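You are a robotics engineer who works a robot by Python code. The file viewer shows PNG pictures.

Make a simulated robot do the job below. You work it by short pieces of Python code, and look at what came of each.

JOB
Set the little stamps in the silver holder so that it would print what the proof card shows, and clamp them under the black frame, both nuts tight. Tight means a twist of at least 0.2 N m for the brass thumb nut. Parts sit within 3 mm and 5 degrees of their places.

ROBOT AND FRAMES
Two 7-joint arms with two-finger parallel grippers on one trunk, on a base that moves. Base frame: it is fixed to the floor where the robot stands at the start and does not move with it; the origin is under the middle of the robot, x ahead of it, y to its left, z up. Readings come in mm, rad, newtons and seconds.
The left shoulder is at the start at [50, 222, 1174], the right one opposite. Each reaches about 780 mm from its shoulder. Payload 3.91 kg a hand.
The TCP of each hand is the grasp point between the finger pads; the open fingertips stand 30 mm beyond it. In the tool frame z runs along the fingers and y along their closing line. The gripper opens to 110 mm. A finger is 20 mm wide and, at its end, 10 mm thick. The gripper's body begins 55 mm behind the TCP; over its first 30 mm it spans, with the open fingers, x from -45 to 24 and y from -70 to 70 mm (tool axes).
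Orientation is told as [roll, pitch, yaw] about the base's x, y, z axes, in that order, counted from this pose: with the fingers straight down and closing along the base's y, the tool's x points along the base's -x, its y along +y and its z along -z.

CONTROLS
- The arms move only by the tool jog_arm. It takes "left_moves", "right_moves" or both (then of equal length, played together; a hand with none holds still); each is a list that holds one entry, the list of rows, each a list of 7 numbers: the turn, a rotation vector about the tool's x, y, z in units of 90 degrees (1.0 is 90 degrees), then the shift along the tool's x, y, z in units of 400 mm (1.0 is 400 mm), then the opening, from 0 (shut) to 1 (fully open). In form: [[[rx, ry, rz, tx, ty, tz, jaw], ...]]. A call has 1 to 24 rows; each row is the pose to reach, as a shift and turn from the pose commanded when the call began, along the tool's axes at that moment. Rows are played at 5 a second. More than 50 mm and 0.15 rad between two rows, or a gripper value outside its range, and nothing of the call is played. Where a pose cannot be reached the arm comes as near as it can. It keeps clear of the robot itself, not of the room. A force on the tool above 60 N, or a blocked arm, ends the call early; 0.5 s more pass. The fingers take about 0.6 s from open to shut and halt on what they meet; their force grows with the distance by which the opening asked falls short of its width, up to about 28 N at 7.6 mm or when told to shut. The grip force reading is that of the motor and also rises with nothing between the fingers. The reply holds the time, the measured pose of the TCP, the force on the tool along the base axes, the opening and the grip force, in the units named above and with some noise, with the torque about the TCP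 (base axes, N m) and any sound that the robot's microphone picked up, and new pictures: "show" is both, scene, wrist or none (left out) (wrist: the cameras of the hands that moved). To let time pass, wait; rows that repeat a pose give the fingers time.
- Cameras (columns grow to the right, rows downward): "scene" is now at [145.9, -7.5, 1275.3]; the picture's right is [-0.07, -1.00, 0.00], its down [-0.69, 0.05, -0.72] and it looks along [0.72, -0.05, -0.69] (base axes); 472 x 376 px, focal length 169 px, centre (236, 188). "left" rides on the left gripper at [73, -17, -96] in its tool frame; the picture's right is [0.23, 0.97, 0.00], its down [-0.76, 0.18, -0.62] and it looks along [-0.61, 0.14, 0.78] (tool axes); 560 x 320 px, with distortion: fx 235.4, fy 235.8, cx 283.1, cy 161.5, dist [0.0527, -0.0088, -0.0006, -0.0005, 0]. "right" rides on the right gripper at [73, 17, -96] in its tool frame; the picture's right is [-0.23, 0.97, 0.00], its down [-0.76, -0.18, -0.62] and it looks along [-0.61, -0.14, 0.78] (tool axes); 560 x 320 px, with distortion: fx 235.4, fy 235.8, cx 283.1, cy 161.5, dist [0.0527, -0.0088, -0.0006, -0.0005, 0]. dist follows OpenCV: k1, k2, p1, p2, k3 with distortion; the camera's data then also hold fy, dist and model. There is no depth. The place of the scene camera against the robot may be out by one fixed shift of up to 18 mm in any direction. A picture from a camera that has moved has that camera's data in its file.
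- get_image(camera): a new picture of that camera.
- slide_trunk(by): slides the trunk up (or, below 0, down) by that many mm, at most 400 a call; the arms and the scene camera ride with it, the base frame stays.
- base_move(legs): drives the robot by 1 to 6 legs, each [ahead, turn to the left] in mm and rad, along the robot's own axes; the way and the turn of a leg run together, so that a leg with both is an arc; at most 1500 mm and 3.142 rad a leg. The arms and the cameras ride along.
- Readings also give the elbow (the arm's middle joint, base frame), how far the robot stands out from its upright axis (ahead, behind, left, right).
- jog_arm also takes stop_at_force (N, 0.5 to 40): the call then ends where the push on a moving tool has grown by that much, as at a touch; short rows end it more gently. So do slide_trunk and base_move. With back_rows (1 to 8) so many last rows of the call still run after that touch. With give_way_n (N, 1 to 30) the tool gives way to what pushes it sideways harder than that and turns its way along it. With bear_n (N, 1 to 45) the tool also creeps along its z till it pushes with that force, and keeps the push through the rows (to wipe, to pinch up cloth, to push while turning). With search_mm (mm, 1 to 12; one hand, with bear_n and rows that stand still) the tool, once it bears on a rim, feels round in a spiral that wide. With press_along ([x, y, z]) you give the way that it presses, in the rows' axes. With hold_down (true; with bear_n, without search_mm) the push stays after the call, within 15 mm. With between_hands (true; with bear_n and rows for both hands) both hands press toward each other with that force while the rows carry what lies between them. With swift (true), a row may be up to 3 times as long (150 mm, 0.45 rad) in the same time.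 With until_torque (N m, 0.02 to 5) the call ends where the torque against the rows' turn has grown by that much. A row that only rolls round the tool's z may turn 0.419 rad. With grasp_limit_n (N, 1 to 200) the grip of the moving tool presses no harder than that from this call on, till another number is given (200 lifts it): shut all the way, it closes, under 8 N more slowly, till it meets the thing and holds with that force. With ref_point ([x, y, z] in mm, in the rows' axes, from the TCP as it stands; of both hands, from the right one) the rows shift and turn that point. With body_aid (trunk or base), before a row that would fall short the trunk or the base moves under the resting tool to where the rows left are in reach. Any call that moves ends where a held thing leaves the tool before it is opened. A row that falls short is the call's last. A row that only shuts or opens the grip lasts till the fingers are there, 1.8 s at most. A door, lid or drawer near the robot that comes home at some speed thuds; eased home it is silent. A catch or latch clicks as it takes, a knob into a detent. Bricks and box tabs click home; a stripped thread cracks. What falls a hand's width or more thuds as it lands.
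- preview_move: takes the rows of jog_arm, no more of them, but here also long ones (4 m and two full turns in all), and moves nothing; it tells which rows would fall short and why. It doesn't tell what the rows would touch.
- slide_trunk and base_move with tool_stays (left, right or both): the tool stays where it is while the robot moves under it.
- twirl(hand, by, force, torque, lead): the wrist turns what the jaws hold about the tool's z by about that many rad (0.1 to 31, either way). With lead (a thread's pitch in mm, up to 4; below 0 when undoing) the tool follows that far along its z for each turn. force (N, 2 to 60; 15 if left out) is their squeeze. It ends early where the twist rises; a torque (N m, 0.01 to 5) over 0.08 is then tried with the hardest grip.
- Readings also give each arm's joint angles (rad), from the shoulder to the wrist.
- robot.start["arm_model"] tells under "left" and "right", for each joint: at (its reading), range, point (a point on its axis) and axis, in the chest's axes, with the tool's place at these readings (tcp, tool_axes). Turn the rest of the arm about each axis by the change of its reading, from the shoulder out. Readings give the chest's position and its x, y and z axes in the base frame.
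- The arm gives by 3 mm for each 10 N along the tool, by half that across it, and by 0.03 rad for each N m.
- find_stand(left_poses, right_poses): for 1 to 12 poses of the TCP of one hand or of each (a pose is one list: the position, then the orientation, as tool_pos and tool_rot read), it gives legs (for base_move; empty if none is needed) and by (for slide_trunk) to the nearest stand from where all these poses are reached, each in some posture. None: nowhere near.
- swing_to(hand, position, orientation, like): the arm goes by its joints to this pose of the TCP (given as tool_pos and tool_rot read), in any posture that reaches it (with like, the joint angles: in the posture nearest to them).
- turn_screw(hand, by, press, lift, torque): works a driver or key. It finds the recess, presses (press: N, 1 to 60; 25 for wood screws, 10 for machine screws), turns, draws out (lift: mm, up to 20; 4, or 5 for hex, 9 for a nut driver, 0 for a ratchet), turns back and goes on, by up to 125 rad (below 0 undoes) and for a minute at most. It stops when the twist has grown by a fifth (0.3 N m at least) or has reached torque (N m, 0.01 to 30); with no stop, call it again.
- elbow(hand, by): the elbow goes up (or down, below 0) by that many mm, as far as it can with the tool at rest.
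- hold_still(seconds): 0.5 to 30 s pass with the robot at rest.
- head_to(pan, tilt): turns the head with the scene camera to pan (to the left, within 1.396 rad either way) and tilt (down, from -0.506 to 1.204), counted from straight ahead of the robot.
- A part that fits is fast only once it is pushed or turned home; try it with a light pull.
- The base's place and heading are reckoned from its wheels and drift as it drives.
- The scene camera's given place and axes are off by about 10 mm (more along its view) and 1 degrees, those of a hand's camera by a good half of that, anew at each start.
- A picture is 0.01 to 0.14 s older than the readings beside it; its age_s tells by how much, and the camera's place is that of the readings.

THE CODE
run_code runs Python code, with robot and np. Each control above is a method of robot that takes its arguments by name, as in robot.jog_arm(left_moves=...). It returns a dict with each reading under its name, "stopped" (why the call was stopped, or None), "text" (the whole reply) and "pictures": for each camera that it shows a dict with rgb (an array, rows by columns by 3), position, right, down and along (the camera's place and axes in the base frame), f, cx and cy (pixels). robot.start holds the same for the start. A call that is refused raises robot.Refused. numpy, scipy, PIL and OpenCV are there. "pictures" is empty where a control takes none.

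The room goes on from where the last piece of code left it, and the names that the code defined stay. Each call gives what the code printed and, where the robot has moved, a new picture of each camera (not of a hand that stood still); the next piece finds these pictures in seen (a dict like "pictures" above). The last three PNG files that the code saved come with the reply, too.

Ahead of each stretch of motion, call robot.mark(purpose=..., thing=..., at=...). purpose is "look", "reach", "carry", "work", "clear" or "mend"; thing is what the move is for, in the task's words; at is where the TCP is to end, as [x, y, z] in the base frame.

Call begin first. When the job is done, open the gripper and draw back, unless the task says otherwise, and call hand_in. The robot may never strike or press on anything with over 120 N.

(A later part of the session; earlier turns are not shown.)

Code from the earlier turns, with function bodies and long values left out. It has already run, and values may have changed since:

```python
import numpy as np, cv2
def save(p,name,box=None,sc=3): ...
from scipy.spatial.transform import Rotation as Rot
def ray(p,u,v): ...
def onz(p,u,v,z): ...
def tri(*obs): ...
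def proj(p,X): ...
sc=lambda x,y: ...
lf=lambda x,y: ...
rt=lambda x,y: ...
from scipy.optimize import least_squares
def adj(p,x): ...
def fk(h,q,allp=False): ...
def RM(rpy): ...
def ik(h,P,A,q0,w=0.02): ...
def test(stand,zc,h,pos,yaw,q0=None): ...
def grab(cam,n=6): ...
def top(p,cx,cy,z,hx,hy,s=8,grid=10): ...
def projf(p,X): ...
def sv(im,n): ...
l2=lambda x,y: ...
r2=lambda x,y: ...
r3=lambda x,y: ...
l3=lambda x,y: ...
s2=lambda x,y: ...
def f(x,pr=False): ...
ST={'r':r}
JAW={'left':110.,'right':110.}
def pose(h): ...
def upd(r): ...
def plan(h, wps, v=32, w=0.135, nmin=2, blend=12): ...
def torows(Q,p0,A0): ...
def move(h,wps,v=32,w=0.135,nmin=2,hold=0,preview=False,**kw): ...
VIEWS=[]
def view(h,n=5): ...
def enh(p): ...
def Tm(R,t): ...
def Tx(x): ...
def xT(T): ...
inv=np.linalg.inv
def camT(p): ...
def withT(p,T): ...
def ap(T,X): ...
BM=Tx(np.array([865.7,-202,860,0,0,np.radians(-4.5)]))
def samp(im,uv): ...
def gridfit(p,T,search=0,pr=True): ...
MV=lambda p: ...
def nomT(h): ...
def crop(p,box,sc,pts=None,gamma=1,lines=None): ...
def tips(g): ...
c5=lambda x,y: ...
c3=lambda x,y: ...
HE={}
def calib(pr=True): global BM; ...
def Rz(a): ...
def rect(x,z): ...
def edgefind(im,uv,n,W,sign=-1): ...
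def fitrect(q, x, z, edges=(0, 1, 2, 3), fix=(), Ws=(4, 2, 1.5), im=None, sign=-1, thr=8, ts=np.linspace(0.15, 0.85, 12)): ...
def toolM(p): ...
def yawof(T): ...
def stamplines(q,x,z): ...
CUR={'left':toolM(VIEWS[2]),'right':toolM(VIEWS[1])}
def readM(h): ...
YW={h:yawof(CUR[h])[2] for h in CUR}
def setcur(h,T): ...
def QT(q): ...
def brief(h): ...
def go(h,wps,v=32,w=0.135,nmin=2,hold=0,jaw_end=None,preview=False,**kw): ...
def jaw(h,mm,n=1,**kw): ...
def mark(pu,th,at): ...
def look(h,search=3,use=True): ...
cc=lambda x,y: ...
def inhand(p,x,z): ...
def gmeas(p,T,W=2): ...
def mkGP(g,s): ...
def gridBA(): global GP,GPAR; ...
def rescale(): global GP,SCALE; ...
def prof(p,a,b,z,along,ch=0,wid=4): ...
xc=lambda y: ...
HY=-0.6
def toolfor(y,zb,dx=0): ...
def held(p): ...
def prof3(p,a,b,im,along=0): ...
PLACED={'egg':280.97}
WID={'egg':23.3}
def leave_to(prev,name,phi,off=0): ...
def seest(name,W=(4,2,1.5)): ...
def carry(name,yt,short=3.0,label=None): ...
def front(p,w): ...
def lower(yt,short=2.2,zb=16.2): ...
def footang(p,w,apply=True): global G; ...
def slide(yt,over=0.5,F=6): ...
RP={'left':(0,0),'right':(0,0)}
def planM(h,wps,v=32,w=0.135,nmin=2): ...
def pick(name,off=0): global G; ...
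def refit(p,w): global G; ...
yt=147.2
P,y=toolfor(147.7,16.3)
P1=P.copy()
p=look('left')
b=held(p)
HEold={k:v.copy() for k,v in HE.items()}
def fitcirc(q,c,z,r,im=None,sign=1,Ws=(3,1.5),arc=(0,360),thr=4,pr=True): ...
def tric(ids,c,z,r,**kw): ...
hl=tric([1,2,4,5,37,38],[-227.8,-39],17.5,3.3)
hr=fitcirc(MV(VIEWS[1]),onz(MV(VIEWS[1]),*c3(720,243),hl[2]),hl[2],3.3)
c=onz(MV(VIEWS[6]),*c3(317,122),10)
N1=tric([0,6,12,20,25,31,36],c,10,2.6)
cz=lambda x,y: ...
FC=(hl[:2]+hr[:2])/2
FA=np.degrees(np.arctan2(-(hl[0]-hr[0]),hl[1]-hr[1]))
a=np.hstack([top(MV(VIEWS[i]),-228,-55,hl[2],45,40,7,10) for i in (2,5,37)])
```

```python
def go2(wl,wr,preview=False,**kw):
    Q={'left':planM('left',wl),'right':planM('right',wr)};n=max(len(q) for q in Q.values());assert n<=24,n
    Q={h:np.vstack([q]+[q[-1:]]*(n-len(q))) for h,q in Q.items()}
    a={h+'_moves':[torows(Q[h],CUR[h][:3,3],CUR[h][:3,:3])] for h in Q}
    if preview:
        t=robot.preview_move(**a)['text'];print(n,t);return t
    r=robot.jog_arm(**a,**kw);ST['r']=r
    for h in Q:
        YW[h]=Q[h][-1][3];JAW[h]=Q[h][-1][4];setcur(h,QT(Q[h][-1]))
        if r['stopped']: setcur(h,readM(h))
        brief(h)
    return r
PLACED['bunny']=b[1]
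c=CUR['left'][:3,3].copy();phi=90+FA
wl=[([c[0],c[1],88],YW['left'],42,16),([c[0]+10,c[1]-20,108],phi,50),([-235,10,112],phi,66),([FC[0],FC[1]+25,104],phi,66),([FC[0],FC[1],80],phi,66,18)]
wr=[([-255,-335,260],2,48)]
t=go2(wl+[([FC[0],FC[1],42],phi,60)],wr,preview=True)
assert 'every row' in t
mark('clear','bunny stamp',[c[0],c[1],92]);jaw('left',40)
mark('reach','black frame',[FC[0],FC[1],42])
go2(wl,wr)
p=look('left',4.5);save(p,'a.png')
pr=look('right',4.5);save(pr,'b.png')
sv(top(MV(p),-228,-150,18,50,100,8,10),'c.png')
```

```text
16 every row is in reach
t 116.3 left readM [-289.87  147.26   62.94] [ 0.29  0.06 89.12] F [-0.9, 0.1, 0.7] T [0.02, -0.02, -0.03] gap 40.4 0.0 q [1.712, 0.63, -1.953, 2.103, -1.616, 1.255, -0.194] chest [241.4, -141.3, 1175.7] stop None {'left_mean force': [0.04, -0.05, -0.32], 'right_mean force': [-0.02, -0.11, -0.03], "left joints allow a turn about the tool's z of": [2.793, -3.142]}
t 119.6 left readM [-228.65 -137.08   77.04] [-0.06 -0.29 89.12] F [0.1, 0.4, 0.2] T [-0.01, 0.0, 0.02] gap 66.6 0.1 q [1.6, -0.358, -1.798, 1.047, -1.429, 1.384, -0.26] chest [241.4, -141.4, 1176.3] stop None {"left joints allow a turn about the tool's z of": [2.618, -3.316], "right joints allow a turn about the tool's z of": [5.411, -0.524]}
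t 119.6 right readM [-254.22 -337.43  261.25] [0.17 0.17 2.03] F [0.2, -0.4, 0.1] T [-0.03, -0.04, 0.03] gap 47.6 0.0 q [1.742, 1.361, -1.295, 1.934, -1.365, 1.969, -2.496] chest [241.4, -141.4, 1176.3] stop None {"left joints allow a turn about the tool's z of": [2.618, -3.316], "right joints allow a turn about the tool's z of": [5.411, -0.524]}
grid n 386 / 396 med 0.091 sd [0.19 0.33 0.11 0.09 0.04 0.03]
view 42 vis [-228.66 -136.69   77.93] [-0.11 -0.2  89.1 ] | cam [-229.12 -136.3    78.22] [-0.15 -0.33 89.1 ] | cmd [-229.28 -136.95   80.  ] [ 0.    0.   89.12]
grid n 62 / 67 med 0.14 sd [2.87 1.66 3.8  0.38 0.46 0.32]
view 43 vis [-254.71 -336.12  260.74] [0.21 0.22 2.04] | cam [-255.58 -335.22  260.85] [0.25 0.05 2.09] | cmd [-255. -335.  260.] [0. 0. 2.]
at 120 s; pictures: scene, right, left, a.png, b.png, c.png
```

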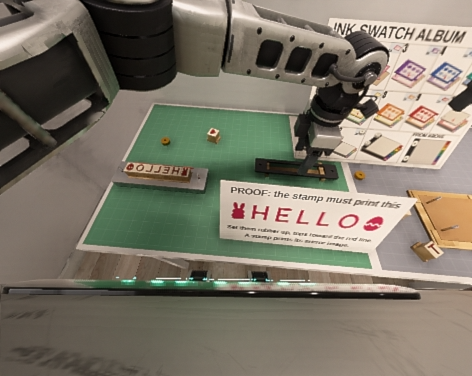

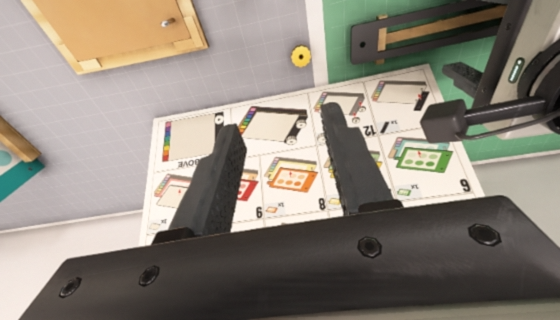

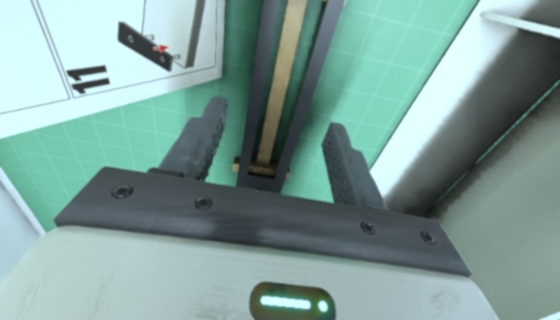

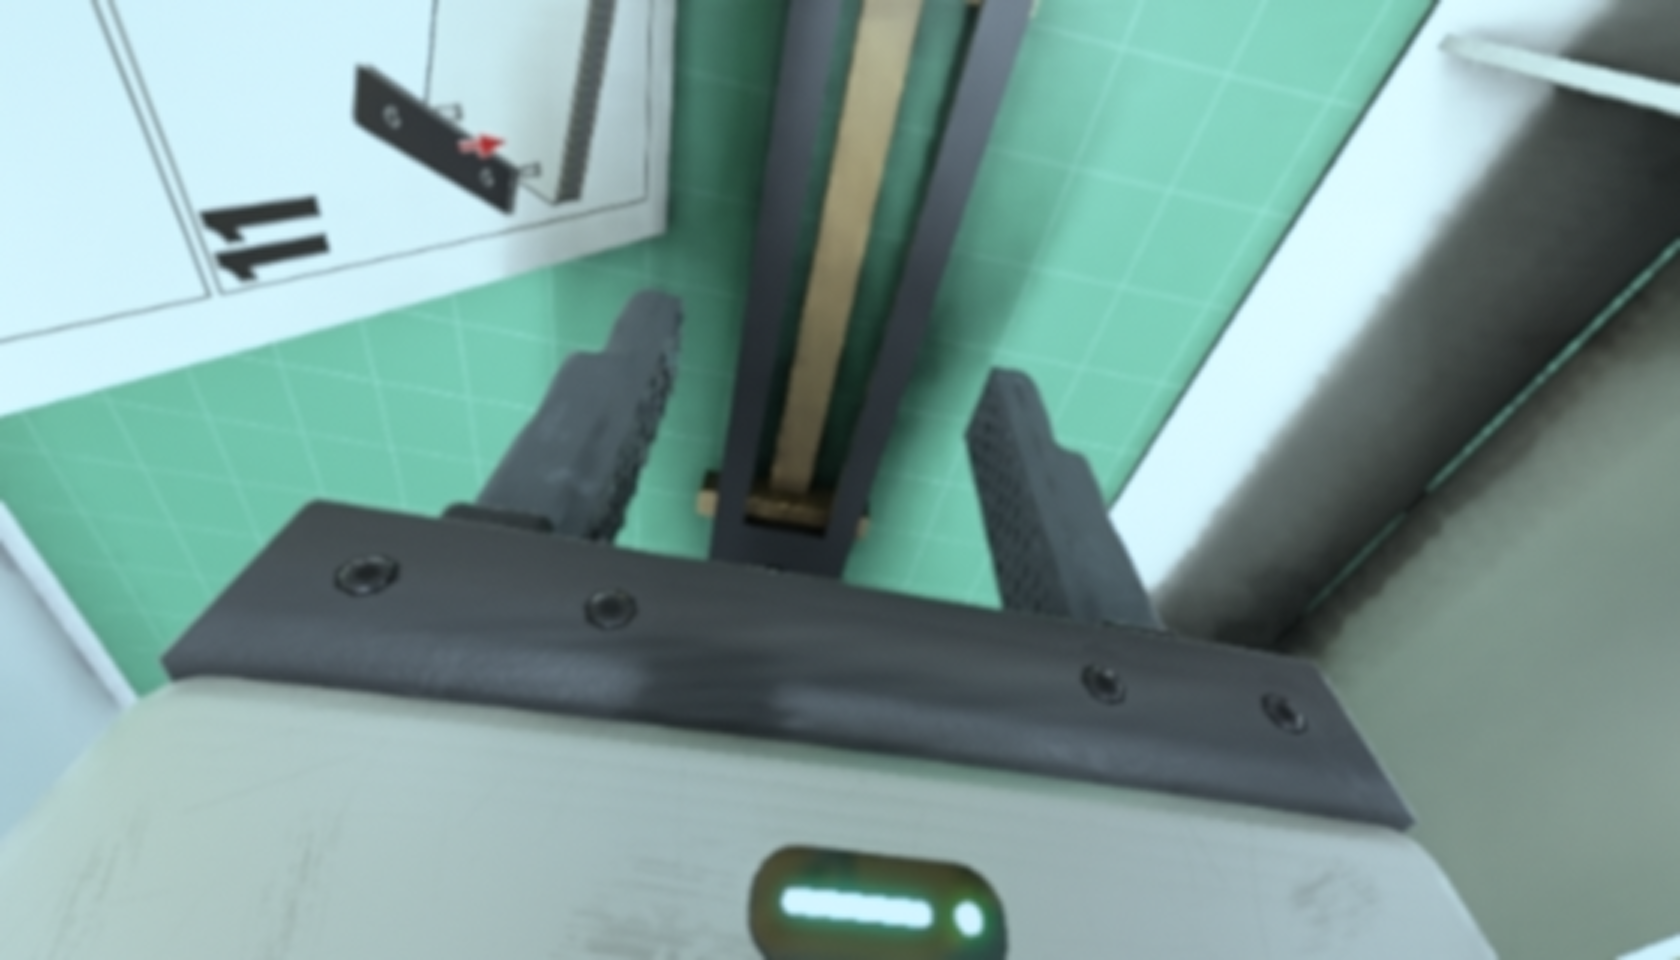

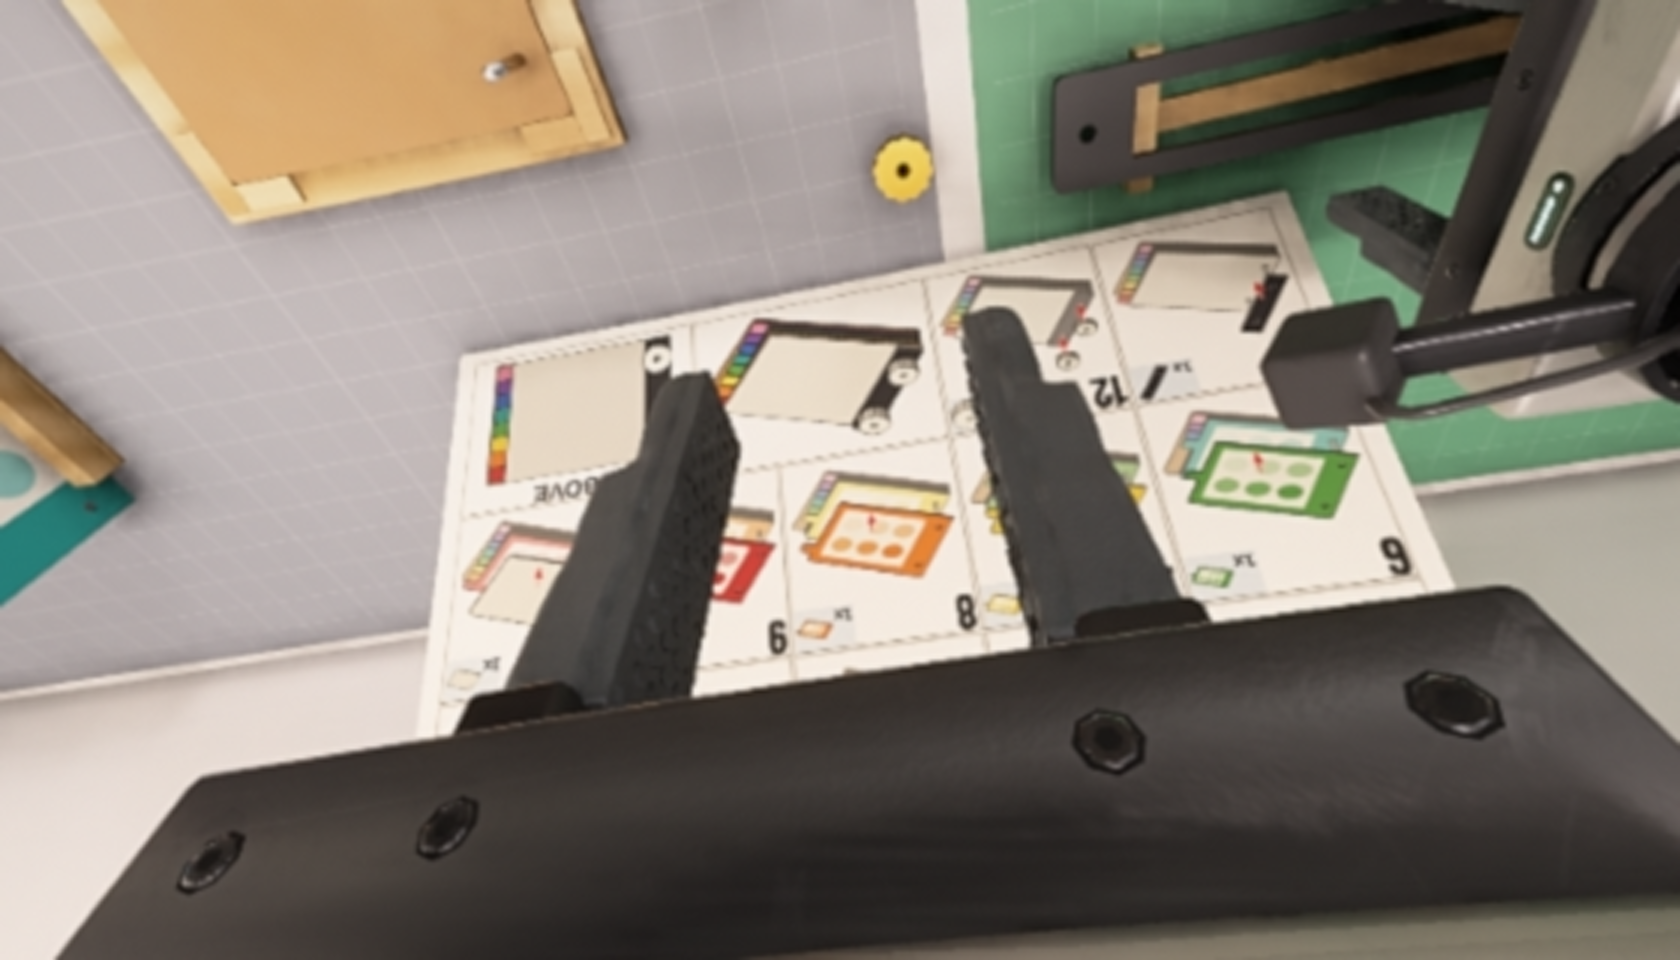

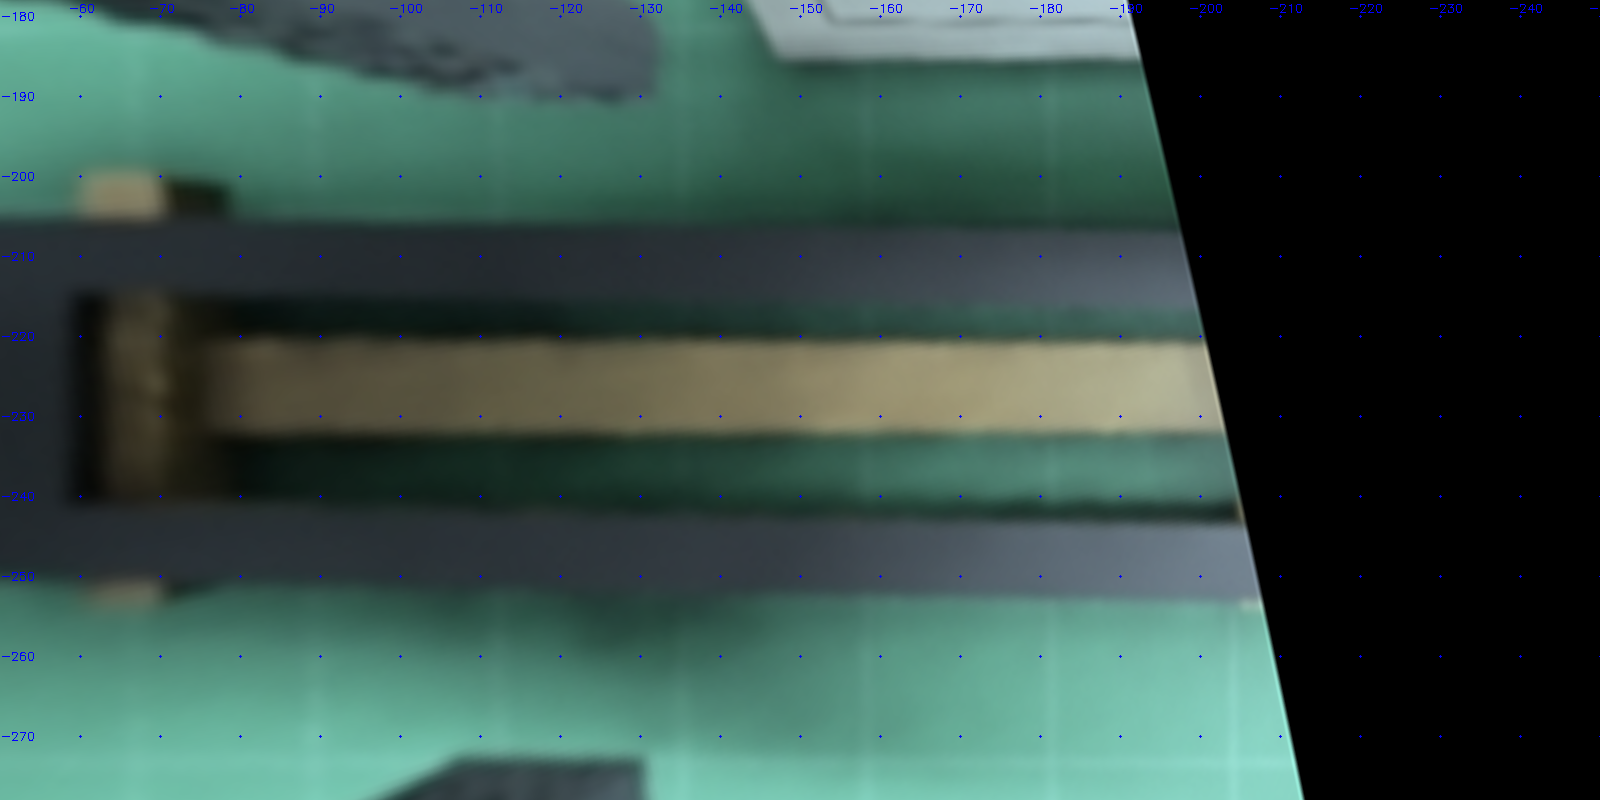

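```python
VIEWS[43]['Mx']=VIEWS[43]['M']
h0=fitcirc(MV(pr),hr,17.9,3.3)
r=go('left',[([FC[0],FC[1],41.8],90+FA,57)],v=12,stop_at_force=6)
assert not r['stopped']
p=look('left')
if abs(CUR['left'][2,3]-41.8)<1.3:
    jaw('left',0,grasp_limit_n=200)
    p=look('left')
save(p,'a.png');sv(top(MV(p),-228,-150,18,50,100,8,10),'c.png')
q=grab('right');q['M']=pr['M'];h1=fitcirc(MV(q),h0,17.9,3.3);print('hole shift',h1-h0)
for y in (-195,-175,-155): print(y,prof(p,(-195,y),(-265,y),17.9,0,1,2),prof(p,(-195,y),(-265,y),17.9,0,0,2))
```

```text
circ [-230.8  -235.32    3.23] 36 0.03
t 121.6 left readM [-229.86 -138.27   42.54] [-0.06 -0.29 89.12] F [-0.8, -1.3, -0.3] T [-0.05, -0.01, 0.03] gap 56.1 0.0 q [1.532, -0.374, -1.848, 1.019, -1.466, 1.332, -0.264] chest [241.4, -141.3, 1176.3] stop None {"left joints allow a turn about the tool's z of": [2.618, -3.142]}
grid n 303 / 306 med 0.081 sd [0.15 0.23 0.07 0.07 0.03 0.02]
view 44 vis [-230.12 -137.     42.55] [-0.13 -0.26 89.12] | cam [-230.32 -137.56   42.78] [-0.15 -0.3  89.17] | cmd [-229.28 -136.95   41.8 ] [ 0.    0.   89.12]
t 122.4 left readM [-229.86 -138.27   42.44] [-0.17 -0.29 89.12] F [0.7, 0.6, 0.2] T [0.0, 0.0, 0.0] gap 45.1 28.1 q [1.532, -0.374, -1.85, 1.019, -1.466, 1.332, -0.264] chest [241.4, -141.3, 1176.3] stop None {'left_mean force': [0.15, 0.05, -0.01], 'right_mean force': [0.09, -0.03, -0.08], "left joints allow a turn about the tool's z of": [2.618, -3.142]}
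grid n 321 / 324 med 0.074 sd [0.14 0.22 0.07 0.07 0.03 0.02]
view 45 vis [-230.08 -137.02   42.44] [-0.15 -0.26 89.13] | cam [-230.38 -137.5    42.75] [-0.18 -0.28 89.16] | cmd [-230.12 -137.     42.55] [-0.13 -0.26 89.12]
circ [-231.71 -235.37    3.31] 36 0.02
hole shift [-0.9  -0.04  0.08]
-195 [(-200.0, -4), (-203.6, -15), (-205.6, -17), (-208.1, 7), (-211.0, 9), (-217.2, 7), (-219.7, -8), (-221.0, 74), (-223.5, 3), (-231.7, -51), (-233.1, 10), (-241.0, -48), (-244.5, 49), (-254.1, 34), (-263.1, 4)] [(-203.4, -10), (-205.6, -12), (-208.0, 15), (-210.8, 8), (-217.8, -9), (-220.9, 90), (-223.5, 3), (-231.8, -73), (-233.8, 4), (-241.0, -33), (-244.5, 52), (-252.9, -3), (-254.0, 10), (-255.1, -3), (-258.2, 3), (-262.9, 3)]
-175 [(-198.6, -4), (-202.5, -13), (-205.5, -11), (-211.5, 5), (-216.9, 6), (-219.6, -4), (-221.0, 56), (-223.2, 4), (-231.7, -32), (-234.6, 6), (-240.7, -36), (-244.2, 28), (-253.8, 32), (-257.4, 7)] [(-198.7, -4), (-202.4, -7), (-205.5, -8), (-207.6, 6), (-211.5, 5), (-217.7, -8), (-220.9, 72), (-231.8, -58), (-234.4, 3), (-240.8, -24), (-244.2, 31), (-252.5, -4), (-253.8, 11), (-257.5, 4)]
-155 [(-200.5, -6), (-203.3, -6), (-205.8, -7), (-212.9, 3), (-217.4, -4), (-219.2, -2), (-220.8, 42), (-231.8, -33), (-233.5, 7), (-240.4, -16), (-243.3, 7), (-253.4, 15), (-256.3, 5)] [(-200.6, -4), (-205.6, -5), (-207.3, 9), (-217.1, -9), (-220.8, 53), (-231.9, -51), (-234.6, 2), (-240.3, -10), (-243.0, 12), (-253.4, 3), (-257.0, 3)]
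at 122 s; pictures: scene, left, a.png, c.png
```

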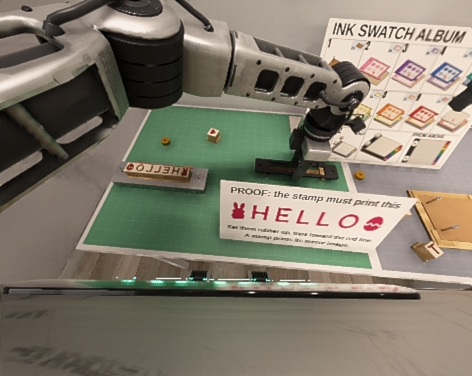

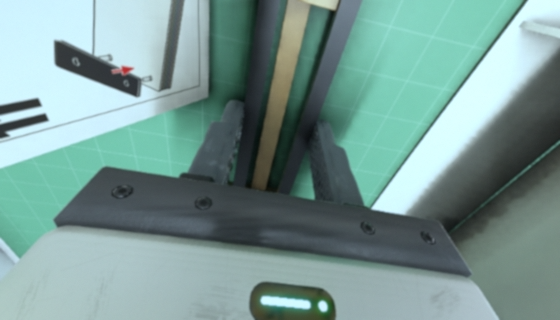

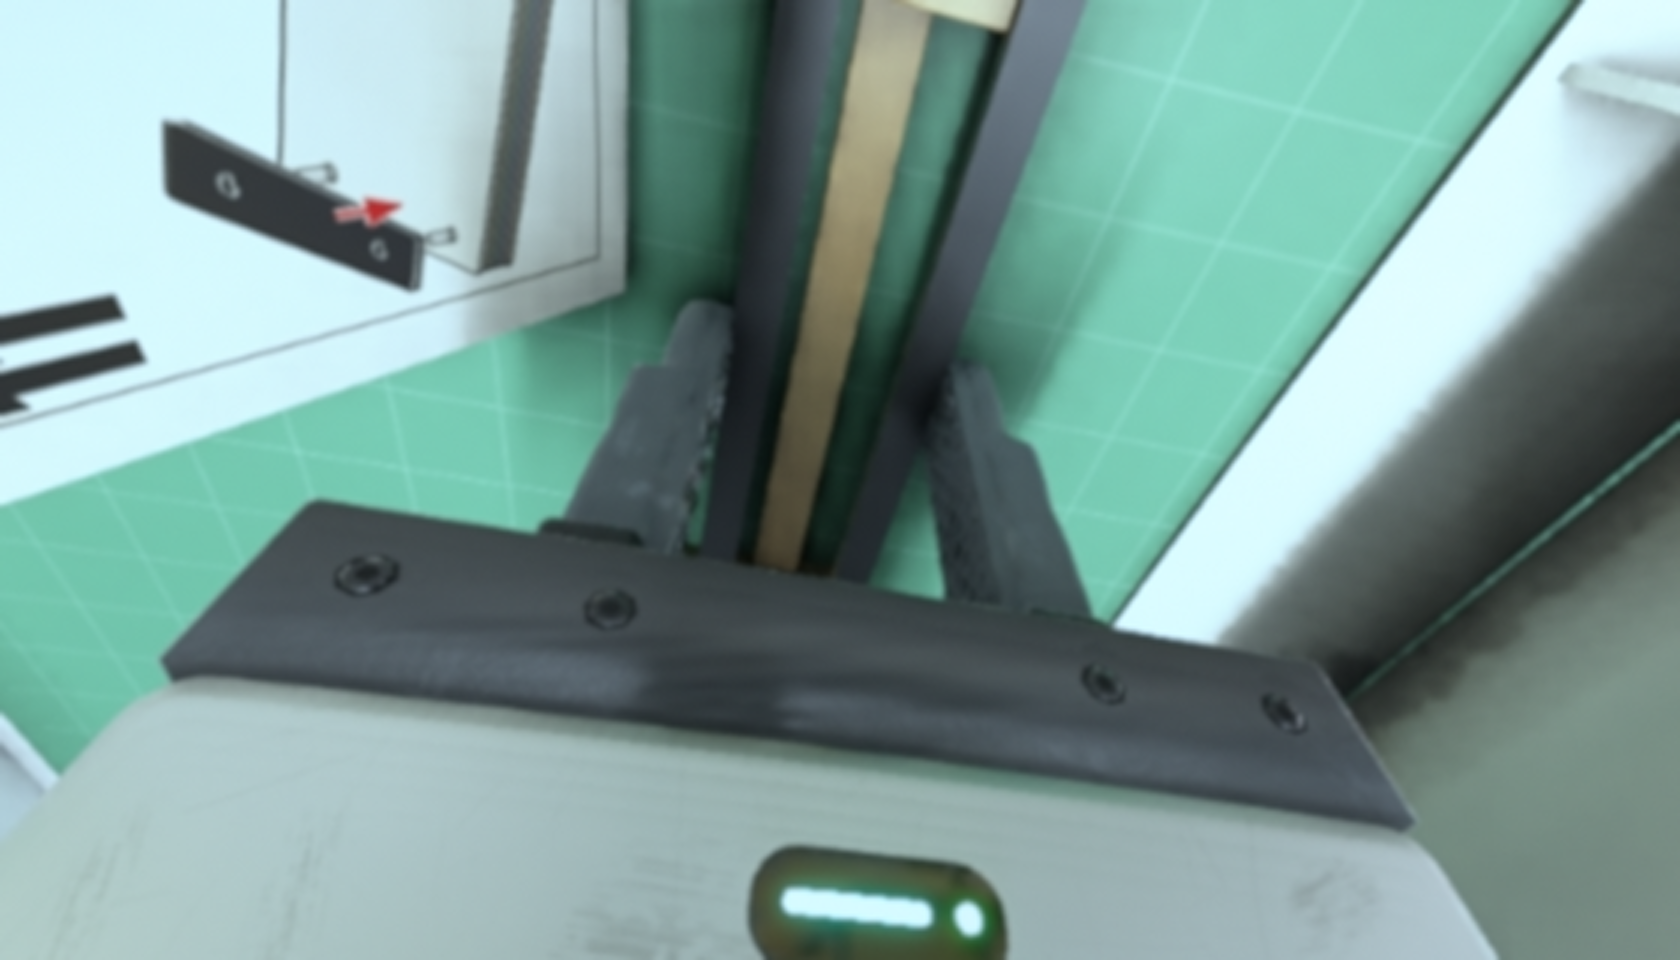

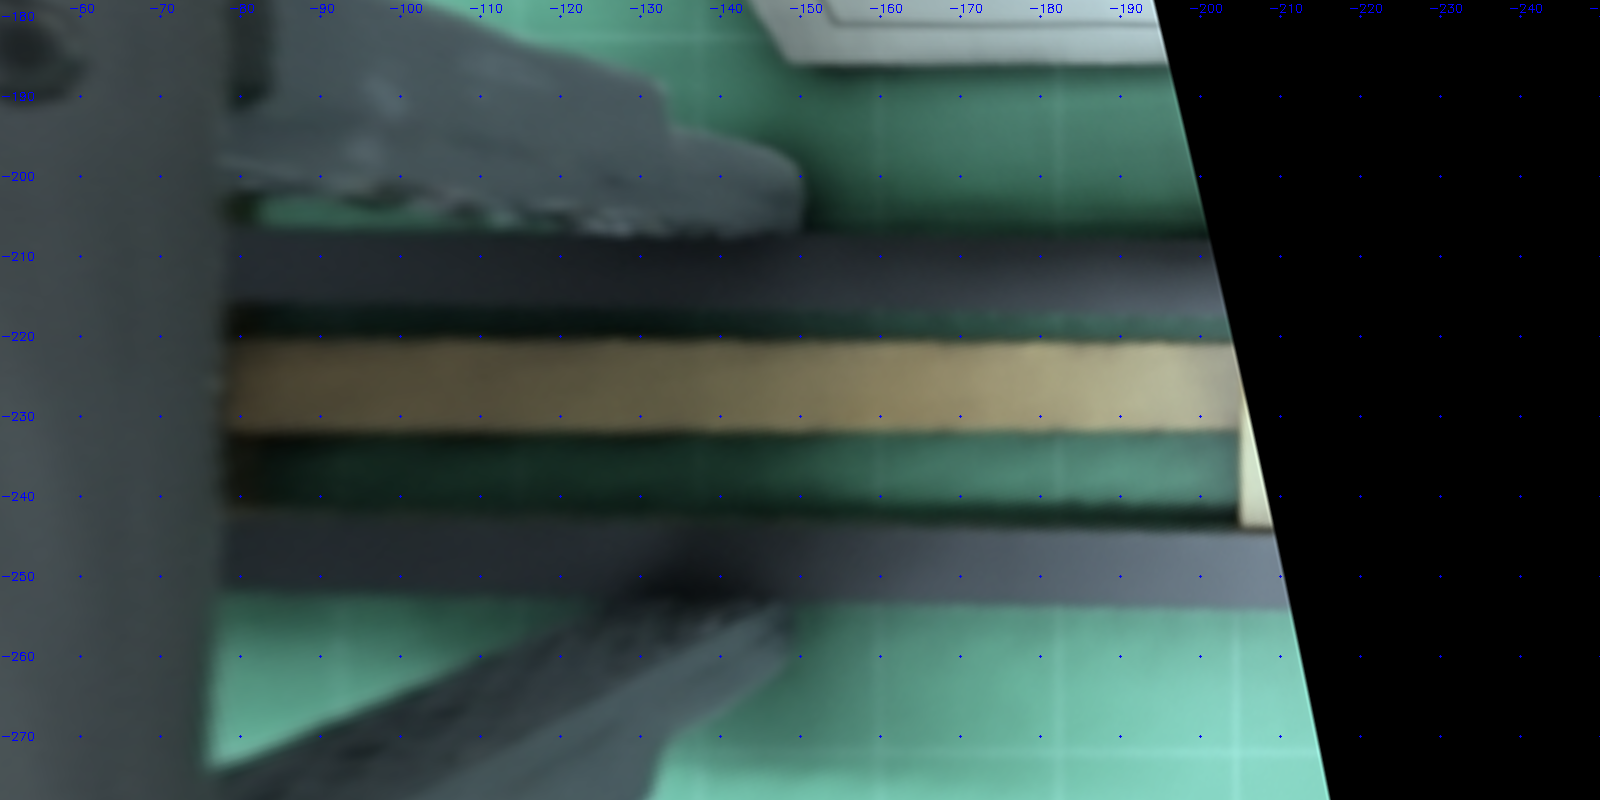

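```python
GF=inv(toolM(p))@Tm(Rz(-0.88),[-230.15,-137.0,12.0]);PF=p
YC=214.6
def ftool(zb,dx=0,dy=0,da=0):
    T=Tm(Rz(HY+da),[xc(YC)+dx,YC+dy,zb])@inv(GF);a=yawof(T);return (T[:3,3],a[2],0,None,tuple(a[:2]))
def fheld(p):
    T=toolM(p)@GF;e=ap(T,[[0,-98,0],[0,0,0],[0,98,0]]);print('frame dx',e[:,0]-xc(e[:,1]),'dy',round(e[1,1]-YC,2),'z',e[:,2],'ang',Rot.from_matrix(T[:3,:3]).as_euler('xyz',degrees=True));return e
c=CUR['left'][:3,3].copy();w=ftool(51);P=w[0]
mark('carry','black frame',ftool(23)[0])
RP['left']=w[4]
go('left',[([c[0],c[1],72],w[1],0,16),([c[0]-2,c[1]+30,104],w[1],0),([-250,100,110],w[1],0),(P+[4,-12,24],w[1],0),(P+[0,0,10],w[1],0,14),(P,w[1],0,7)])
p=look('left',4.5);fheld(p)
T=toolM(p)@GF
a=np.vstack([top(withT(v,inv(toolM(v)@GF)@v['M']),0,0,6,35,90,8,10) for v in (PF,p)]);sv(a,'c.png');save(p,'a.png')
```

```text
t 126.3 left readM [-291.66  215.61   79.74] [-0.   -0.23 89.52] F [0.3, 0.0, -0.9] T [-0.02, 0.02, -0.02] gap 45.1 28.0 q [1.772, 0.874, -1.969, 2.166, -1.599, 1.304, -0.372] chest [241.4, -141.3, 1175.7] stop None {"left joints allow a turn about the tool's z of": [2.618, -3.316]}
grid n 686 / 688 med 0.074 sd [0.12 0.16 0.05 0.04 0.02 0.01]
view 46 vis [-290.75  214.86   80.77] [ 0.11 -0.22 89.48] | cam [-291.74  213.97   80.65] [ 0.23 -0.2  89.51] | cmd [-290.03  214.58   81.44] [-0.15 -0.26 89.41]
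frame dx [-0.74 -0.87 -0.99] dy 0.26 z [50.38 50.33 50.27] ang [-0.03  0.27 -0.53]
at 126 s; pictures: scene, left, c.png, a.png
```

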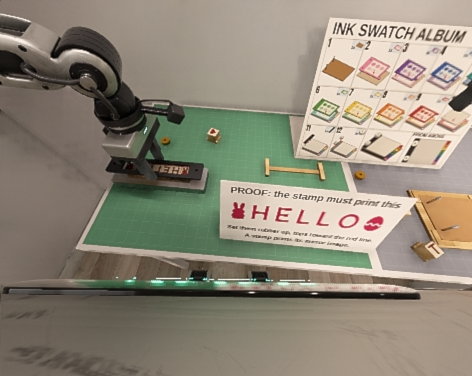

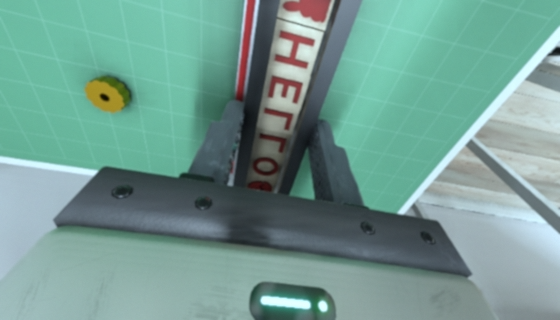

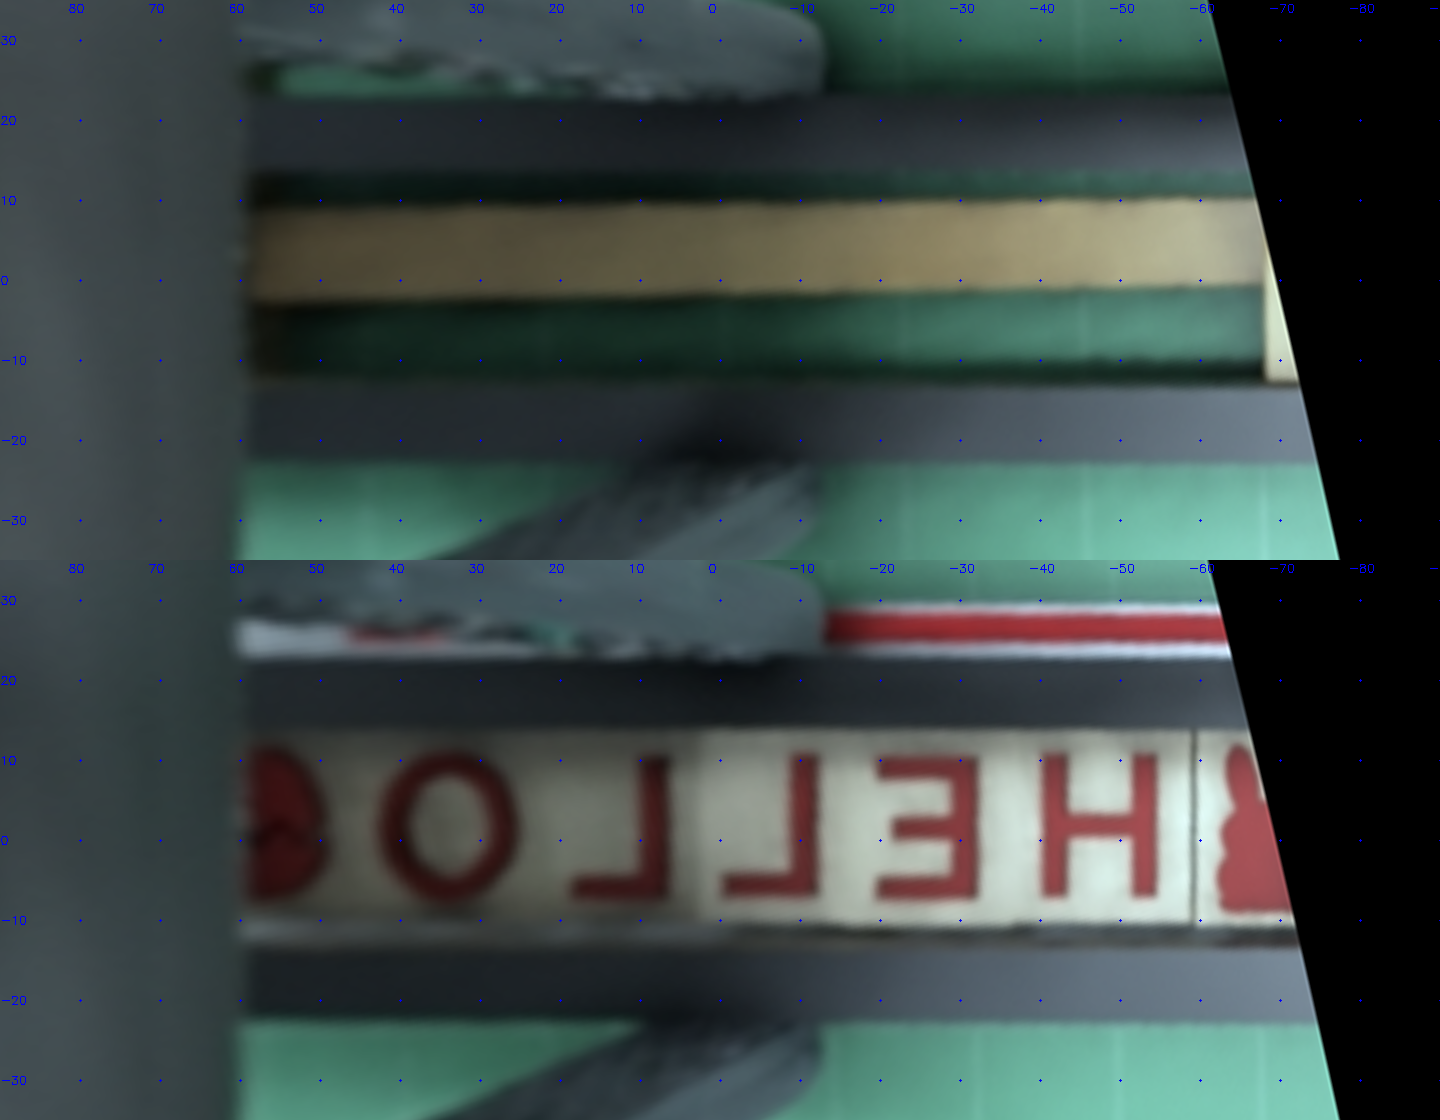

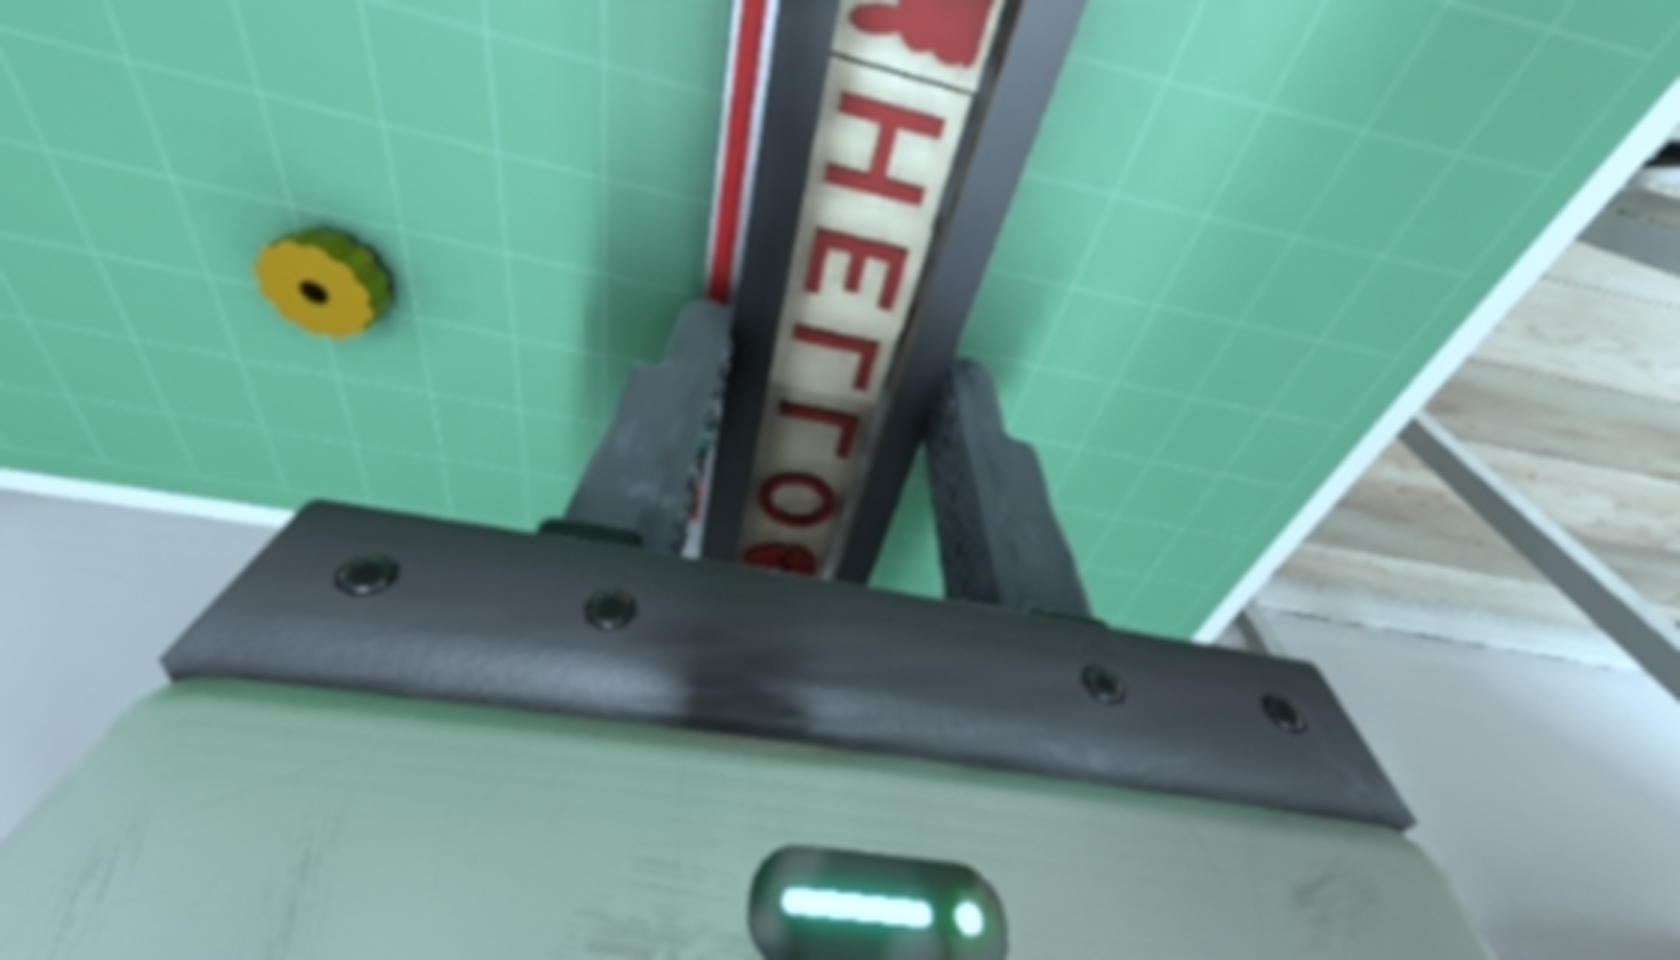

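```python
def fedges(p):
    q=dict(p);q['M']=inv(toolM(p)@GF)@p['M'];im=p['rgb'][...,1].astype(np.float32)
    for y in (-60,-45,-25,35,50): print(y,[a for a in prof(q,(28,y),(-28,y),6,0,1,2) if abs(a[0])>9.8 and abs(a[1])>5])
fedges(p)
for y in (152,170,192,213,233,256,272): print(y,[(round(a[0]-xc(y),1),a[1]) for a in prof(p,(xc(y)-11,y),(xc(y)-15,y),46,0,1,2)])
GF=GF@Tm(np.eye(3),[0.15,0,0])
w=ftool(47.5,dx=-0.1)
go('left',[w],v=2)
p=look('left');fheld(p)
```

```text
-60 [(24.6, 147), (22.9, -136), (13.7, 59), (-10.6, -95), (-13.6, 34), (-23.0, 47)]
-45 [(24.7, 111), (22.8, -110), (13.8, 74), (-10.4, -96), (-12.3, -7), (-13.6, 24), (-23.0, 43)]
-25 [(24.8, 72), (22.9, -66), (13.8, 52), (10.4, -41), (-10.8, -79), (-13.2, 7), (-22.9, 34)]
35 [(25.0, 26), (22.8, -45), (13.8, 8), (10.7, -17), (-10.2, 15), (-12.9, -14), (-22.7, 35)]
50 [(26.8, 39), (22.9, -51), (13.8, 9), (-10.1, 8), (-13.6, -16), (-22.7, 38)]
152 [(-11.7, 76), (-13.6, -99)]
170 [(-13.2, -95)]
192 [(-13.7, -79)]
213 [(-13.3, -47)]
233 [(-13.4, 6)]
256 [(-13.0, 13)]
272 [(-13.2, 4)]
t 127.2 left readM [-289.2   213.49   78.04] [-0.46 -0.23 89.58] F [0.2, 1.1, 0.0] T [0.03, 0.0, -0.01] gap 45.1 27.8 q [1.765, 0.871, -1.97, 2.168, -1.614, 1.295, -0.363] chest [241.4, -141.3, 1175.7] stop None {"left joints allow a turn about the tool's z of": [2.618, -3.316]}
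grid n 697 / 697 med 0.079 sd [0.11 0.15 0.05 0.04 0.02 0.01]
view 47 vis [-289.81  213.92   77.91] [-0.38 -0.22 89.52] | cam [-288.95  214.93   77.57] [-0.45 -0.28 89.51] | cmd [-290.28  214.58   77.94] [-0.15 -0.26 89.41]
frame dx [0.7 0.5 0.3] dy -0.68 z [47.53 47.47 47.4 ] ang [-0.04 -0.22 -0.49]
at 127 s; pictures: scene
```

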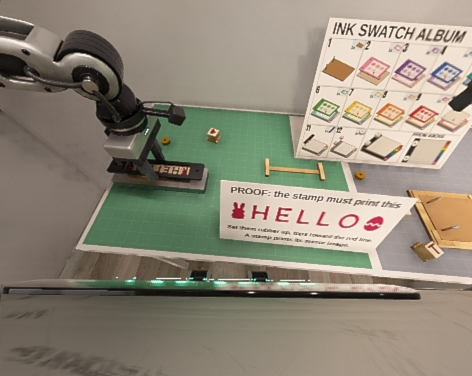

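```python
def nudge(h,d,dyaw=0,n=2,jw=None,**kw):
    T=CUR[h];l=T[:3,:3].T@np.array(d,float)/400;j=(JAW[h] if jw is None else jw)
    rows=[[0,0,float(-dyaw/90*k/n)]+[float(a) for a in l*k/n]+[j/110] for k in range(1,n+1)]
    r=robot.jog_arm(**{h+'_moves':[rows]},**kw);ST['r']=r;JAW[h]=j
    T=Tm(Rz(dyaw)@T[:3,:3],T[:3,3]+d);setcur(h,readM(h) if r['stopped'] else T);brief(h);return r
nudge('left',[-0.55,0.6,-0.7],dyaw=-0.08)
p=look('left');e=fheld(p)
d=e[:,0]-xc(e[:,1])
if np.abs(d+0.1).max()<0.4 and abs(e[1,1]-YC)<0.45:
    r=nudge('left',[0,0,-8],n=6,stop_at_force=4)
    p=look('left');e=fheld(p)
save(p,'a.png',(180,0,400,210),5)
```

```text
t 128.1 left readM [-289.85  215.55   77.94] [-0.46 -0.23 89.58] F [-0.7, -0.1, 0.0] T [-0.02, 0.02, 0.03] gap 45.1 28.2 q [1.765, 0.876, -1.972, 2.171, -1.618, 1.295, -0.363] chest [241.4, -141.3, 1175.7] stop None {"left joints allow a turn about the tool's z of": [2.618, -3.316]}
grid n 691 / 693 med 0.085 sd [0.12 0.16 0.05 0.04 0.02 0.01]
view 48 vis [-290.78  215.04   77.58] [-0.39 -0.22 89.52] | cam [-290.82  214.7    76.79] [-0.51 -0.23 89.49] | cmd [-290.36  214.52   77.21] [-0.38 -0.22 89.44]
frame dx [-0.3  -0.48 -0.67] dy 0.43 z [47.19 47.14 47.08] ang [-0.03 -0.24 -0.49]
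at 128 s; pictures: scene, a.png
```

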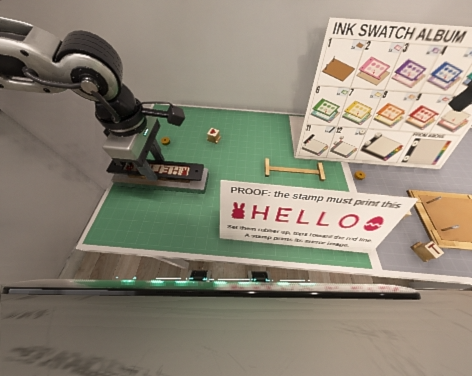

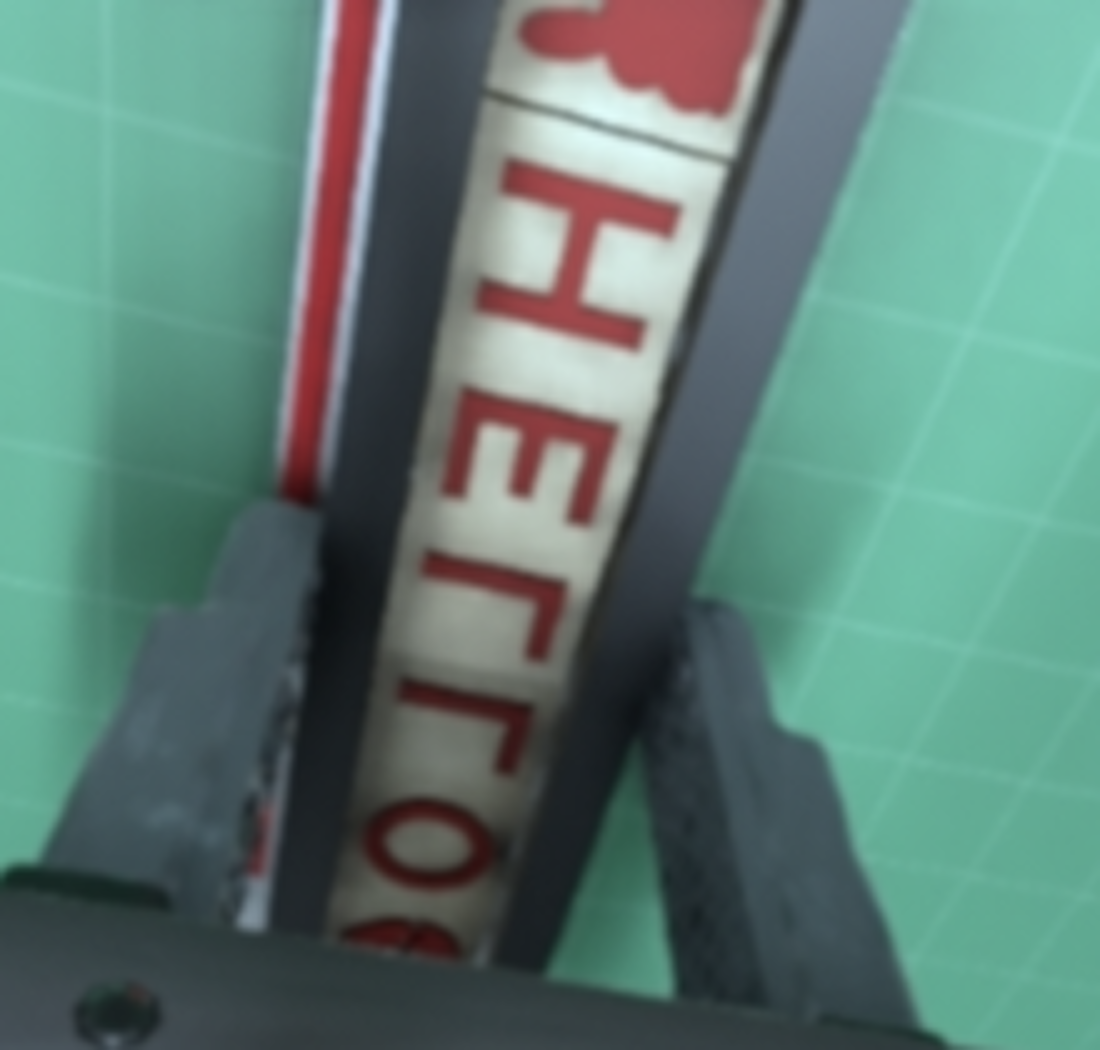

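```python
def rel(h,ds,dyaw=0,**kw):
    T=CUR[h];rows=[[0,0,float(-dyaw/90)]+[float(a) for a in T[:3,:3].T@np.array(d,float)/400]+[JAW[h]/110] for d in ds]
    r=robot.jog_arm(**{h+'_moves':[rows]},**kw);ST['r']=r
    setcur(h,readM(h) if (r['stopped'] or 'bear_n' in kw) else Tm(Rz(dyaw)@T[:3,:3],T[:3,3]+ds[-1]));brief(h);return r
r=rel('left',[[0.25,-0.28,-z] for z in (0.5,1.2,2,3,4,5,6,7,8)],dyaw=-0.08,stop_at_force=5)
p=look('left');e=fheld(p)
save(p,'a.png',(180,0,400,210),5)
```

```text
t 130.1 left readM [-291.52  215.12   68.74] [-0.29 -0.23 89.47] F [0.0, 0.3, -0.3] T [0.0, 0.02, 0.01] gap 45.1 28.2 q [1.744, 0.871, -1.981, 2.164, -1.642, 1.281, -0.36] chest [241.5, -141.3, 1175.7] stop None {"left joints allow a turn about the tool's z of": [2.618, -3.316]}
grid n 677 / 679 med 0.074 sd [0.11 0.13 0.04 0.04 0.02 0.01]
view 49 vis [-290.74  215.     68.26] [-0.36 -0.23 89.5 ] | cam [-290.17  215.63   68.4 ] [-0.44 -0.22 89.61] | cmd [-290.53  214.76   69.58] [-0.39 -0.22 89.44]
frame dx [-0.29 -0.45 -0.61] dy 0.4 z [37.87 37.82 37.77] ang [-0.03 -0.21 -0.51]
at 130 s; pictures: scene, left, a.png
```

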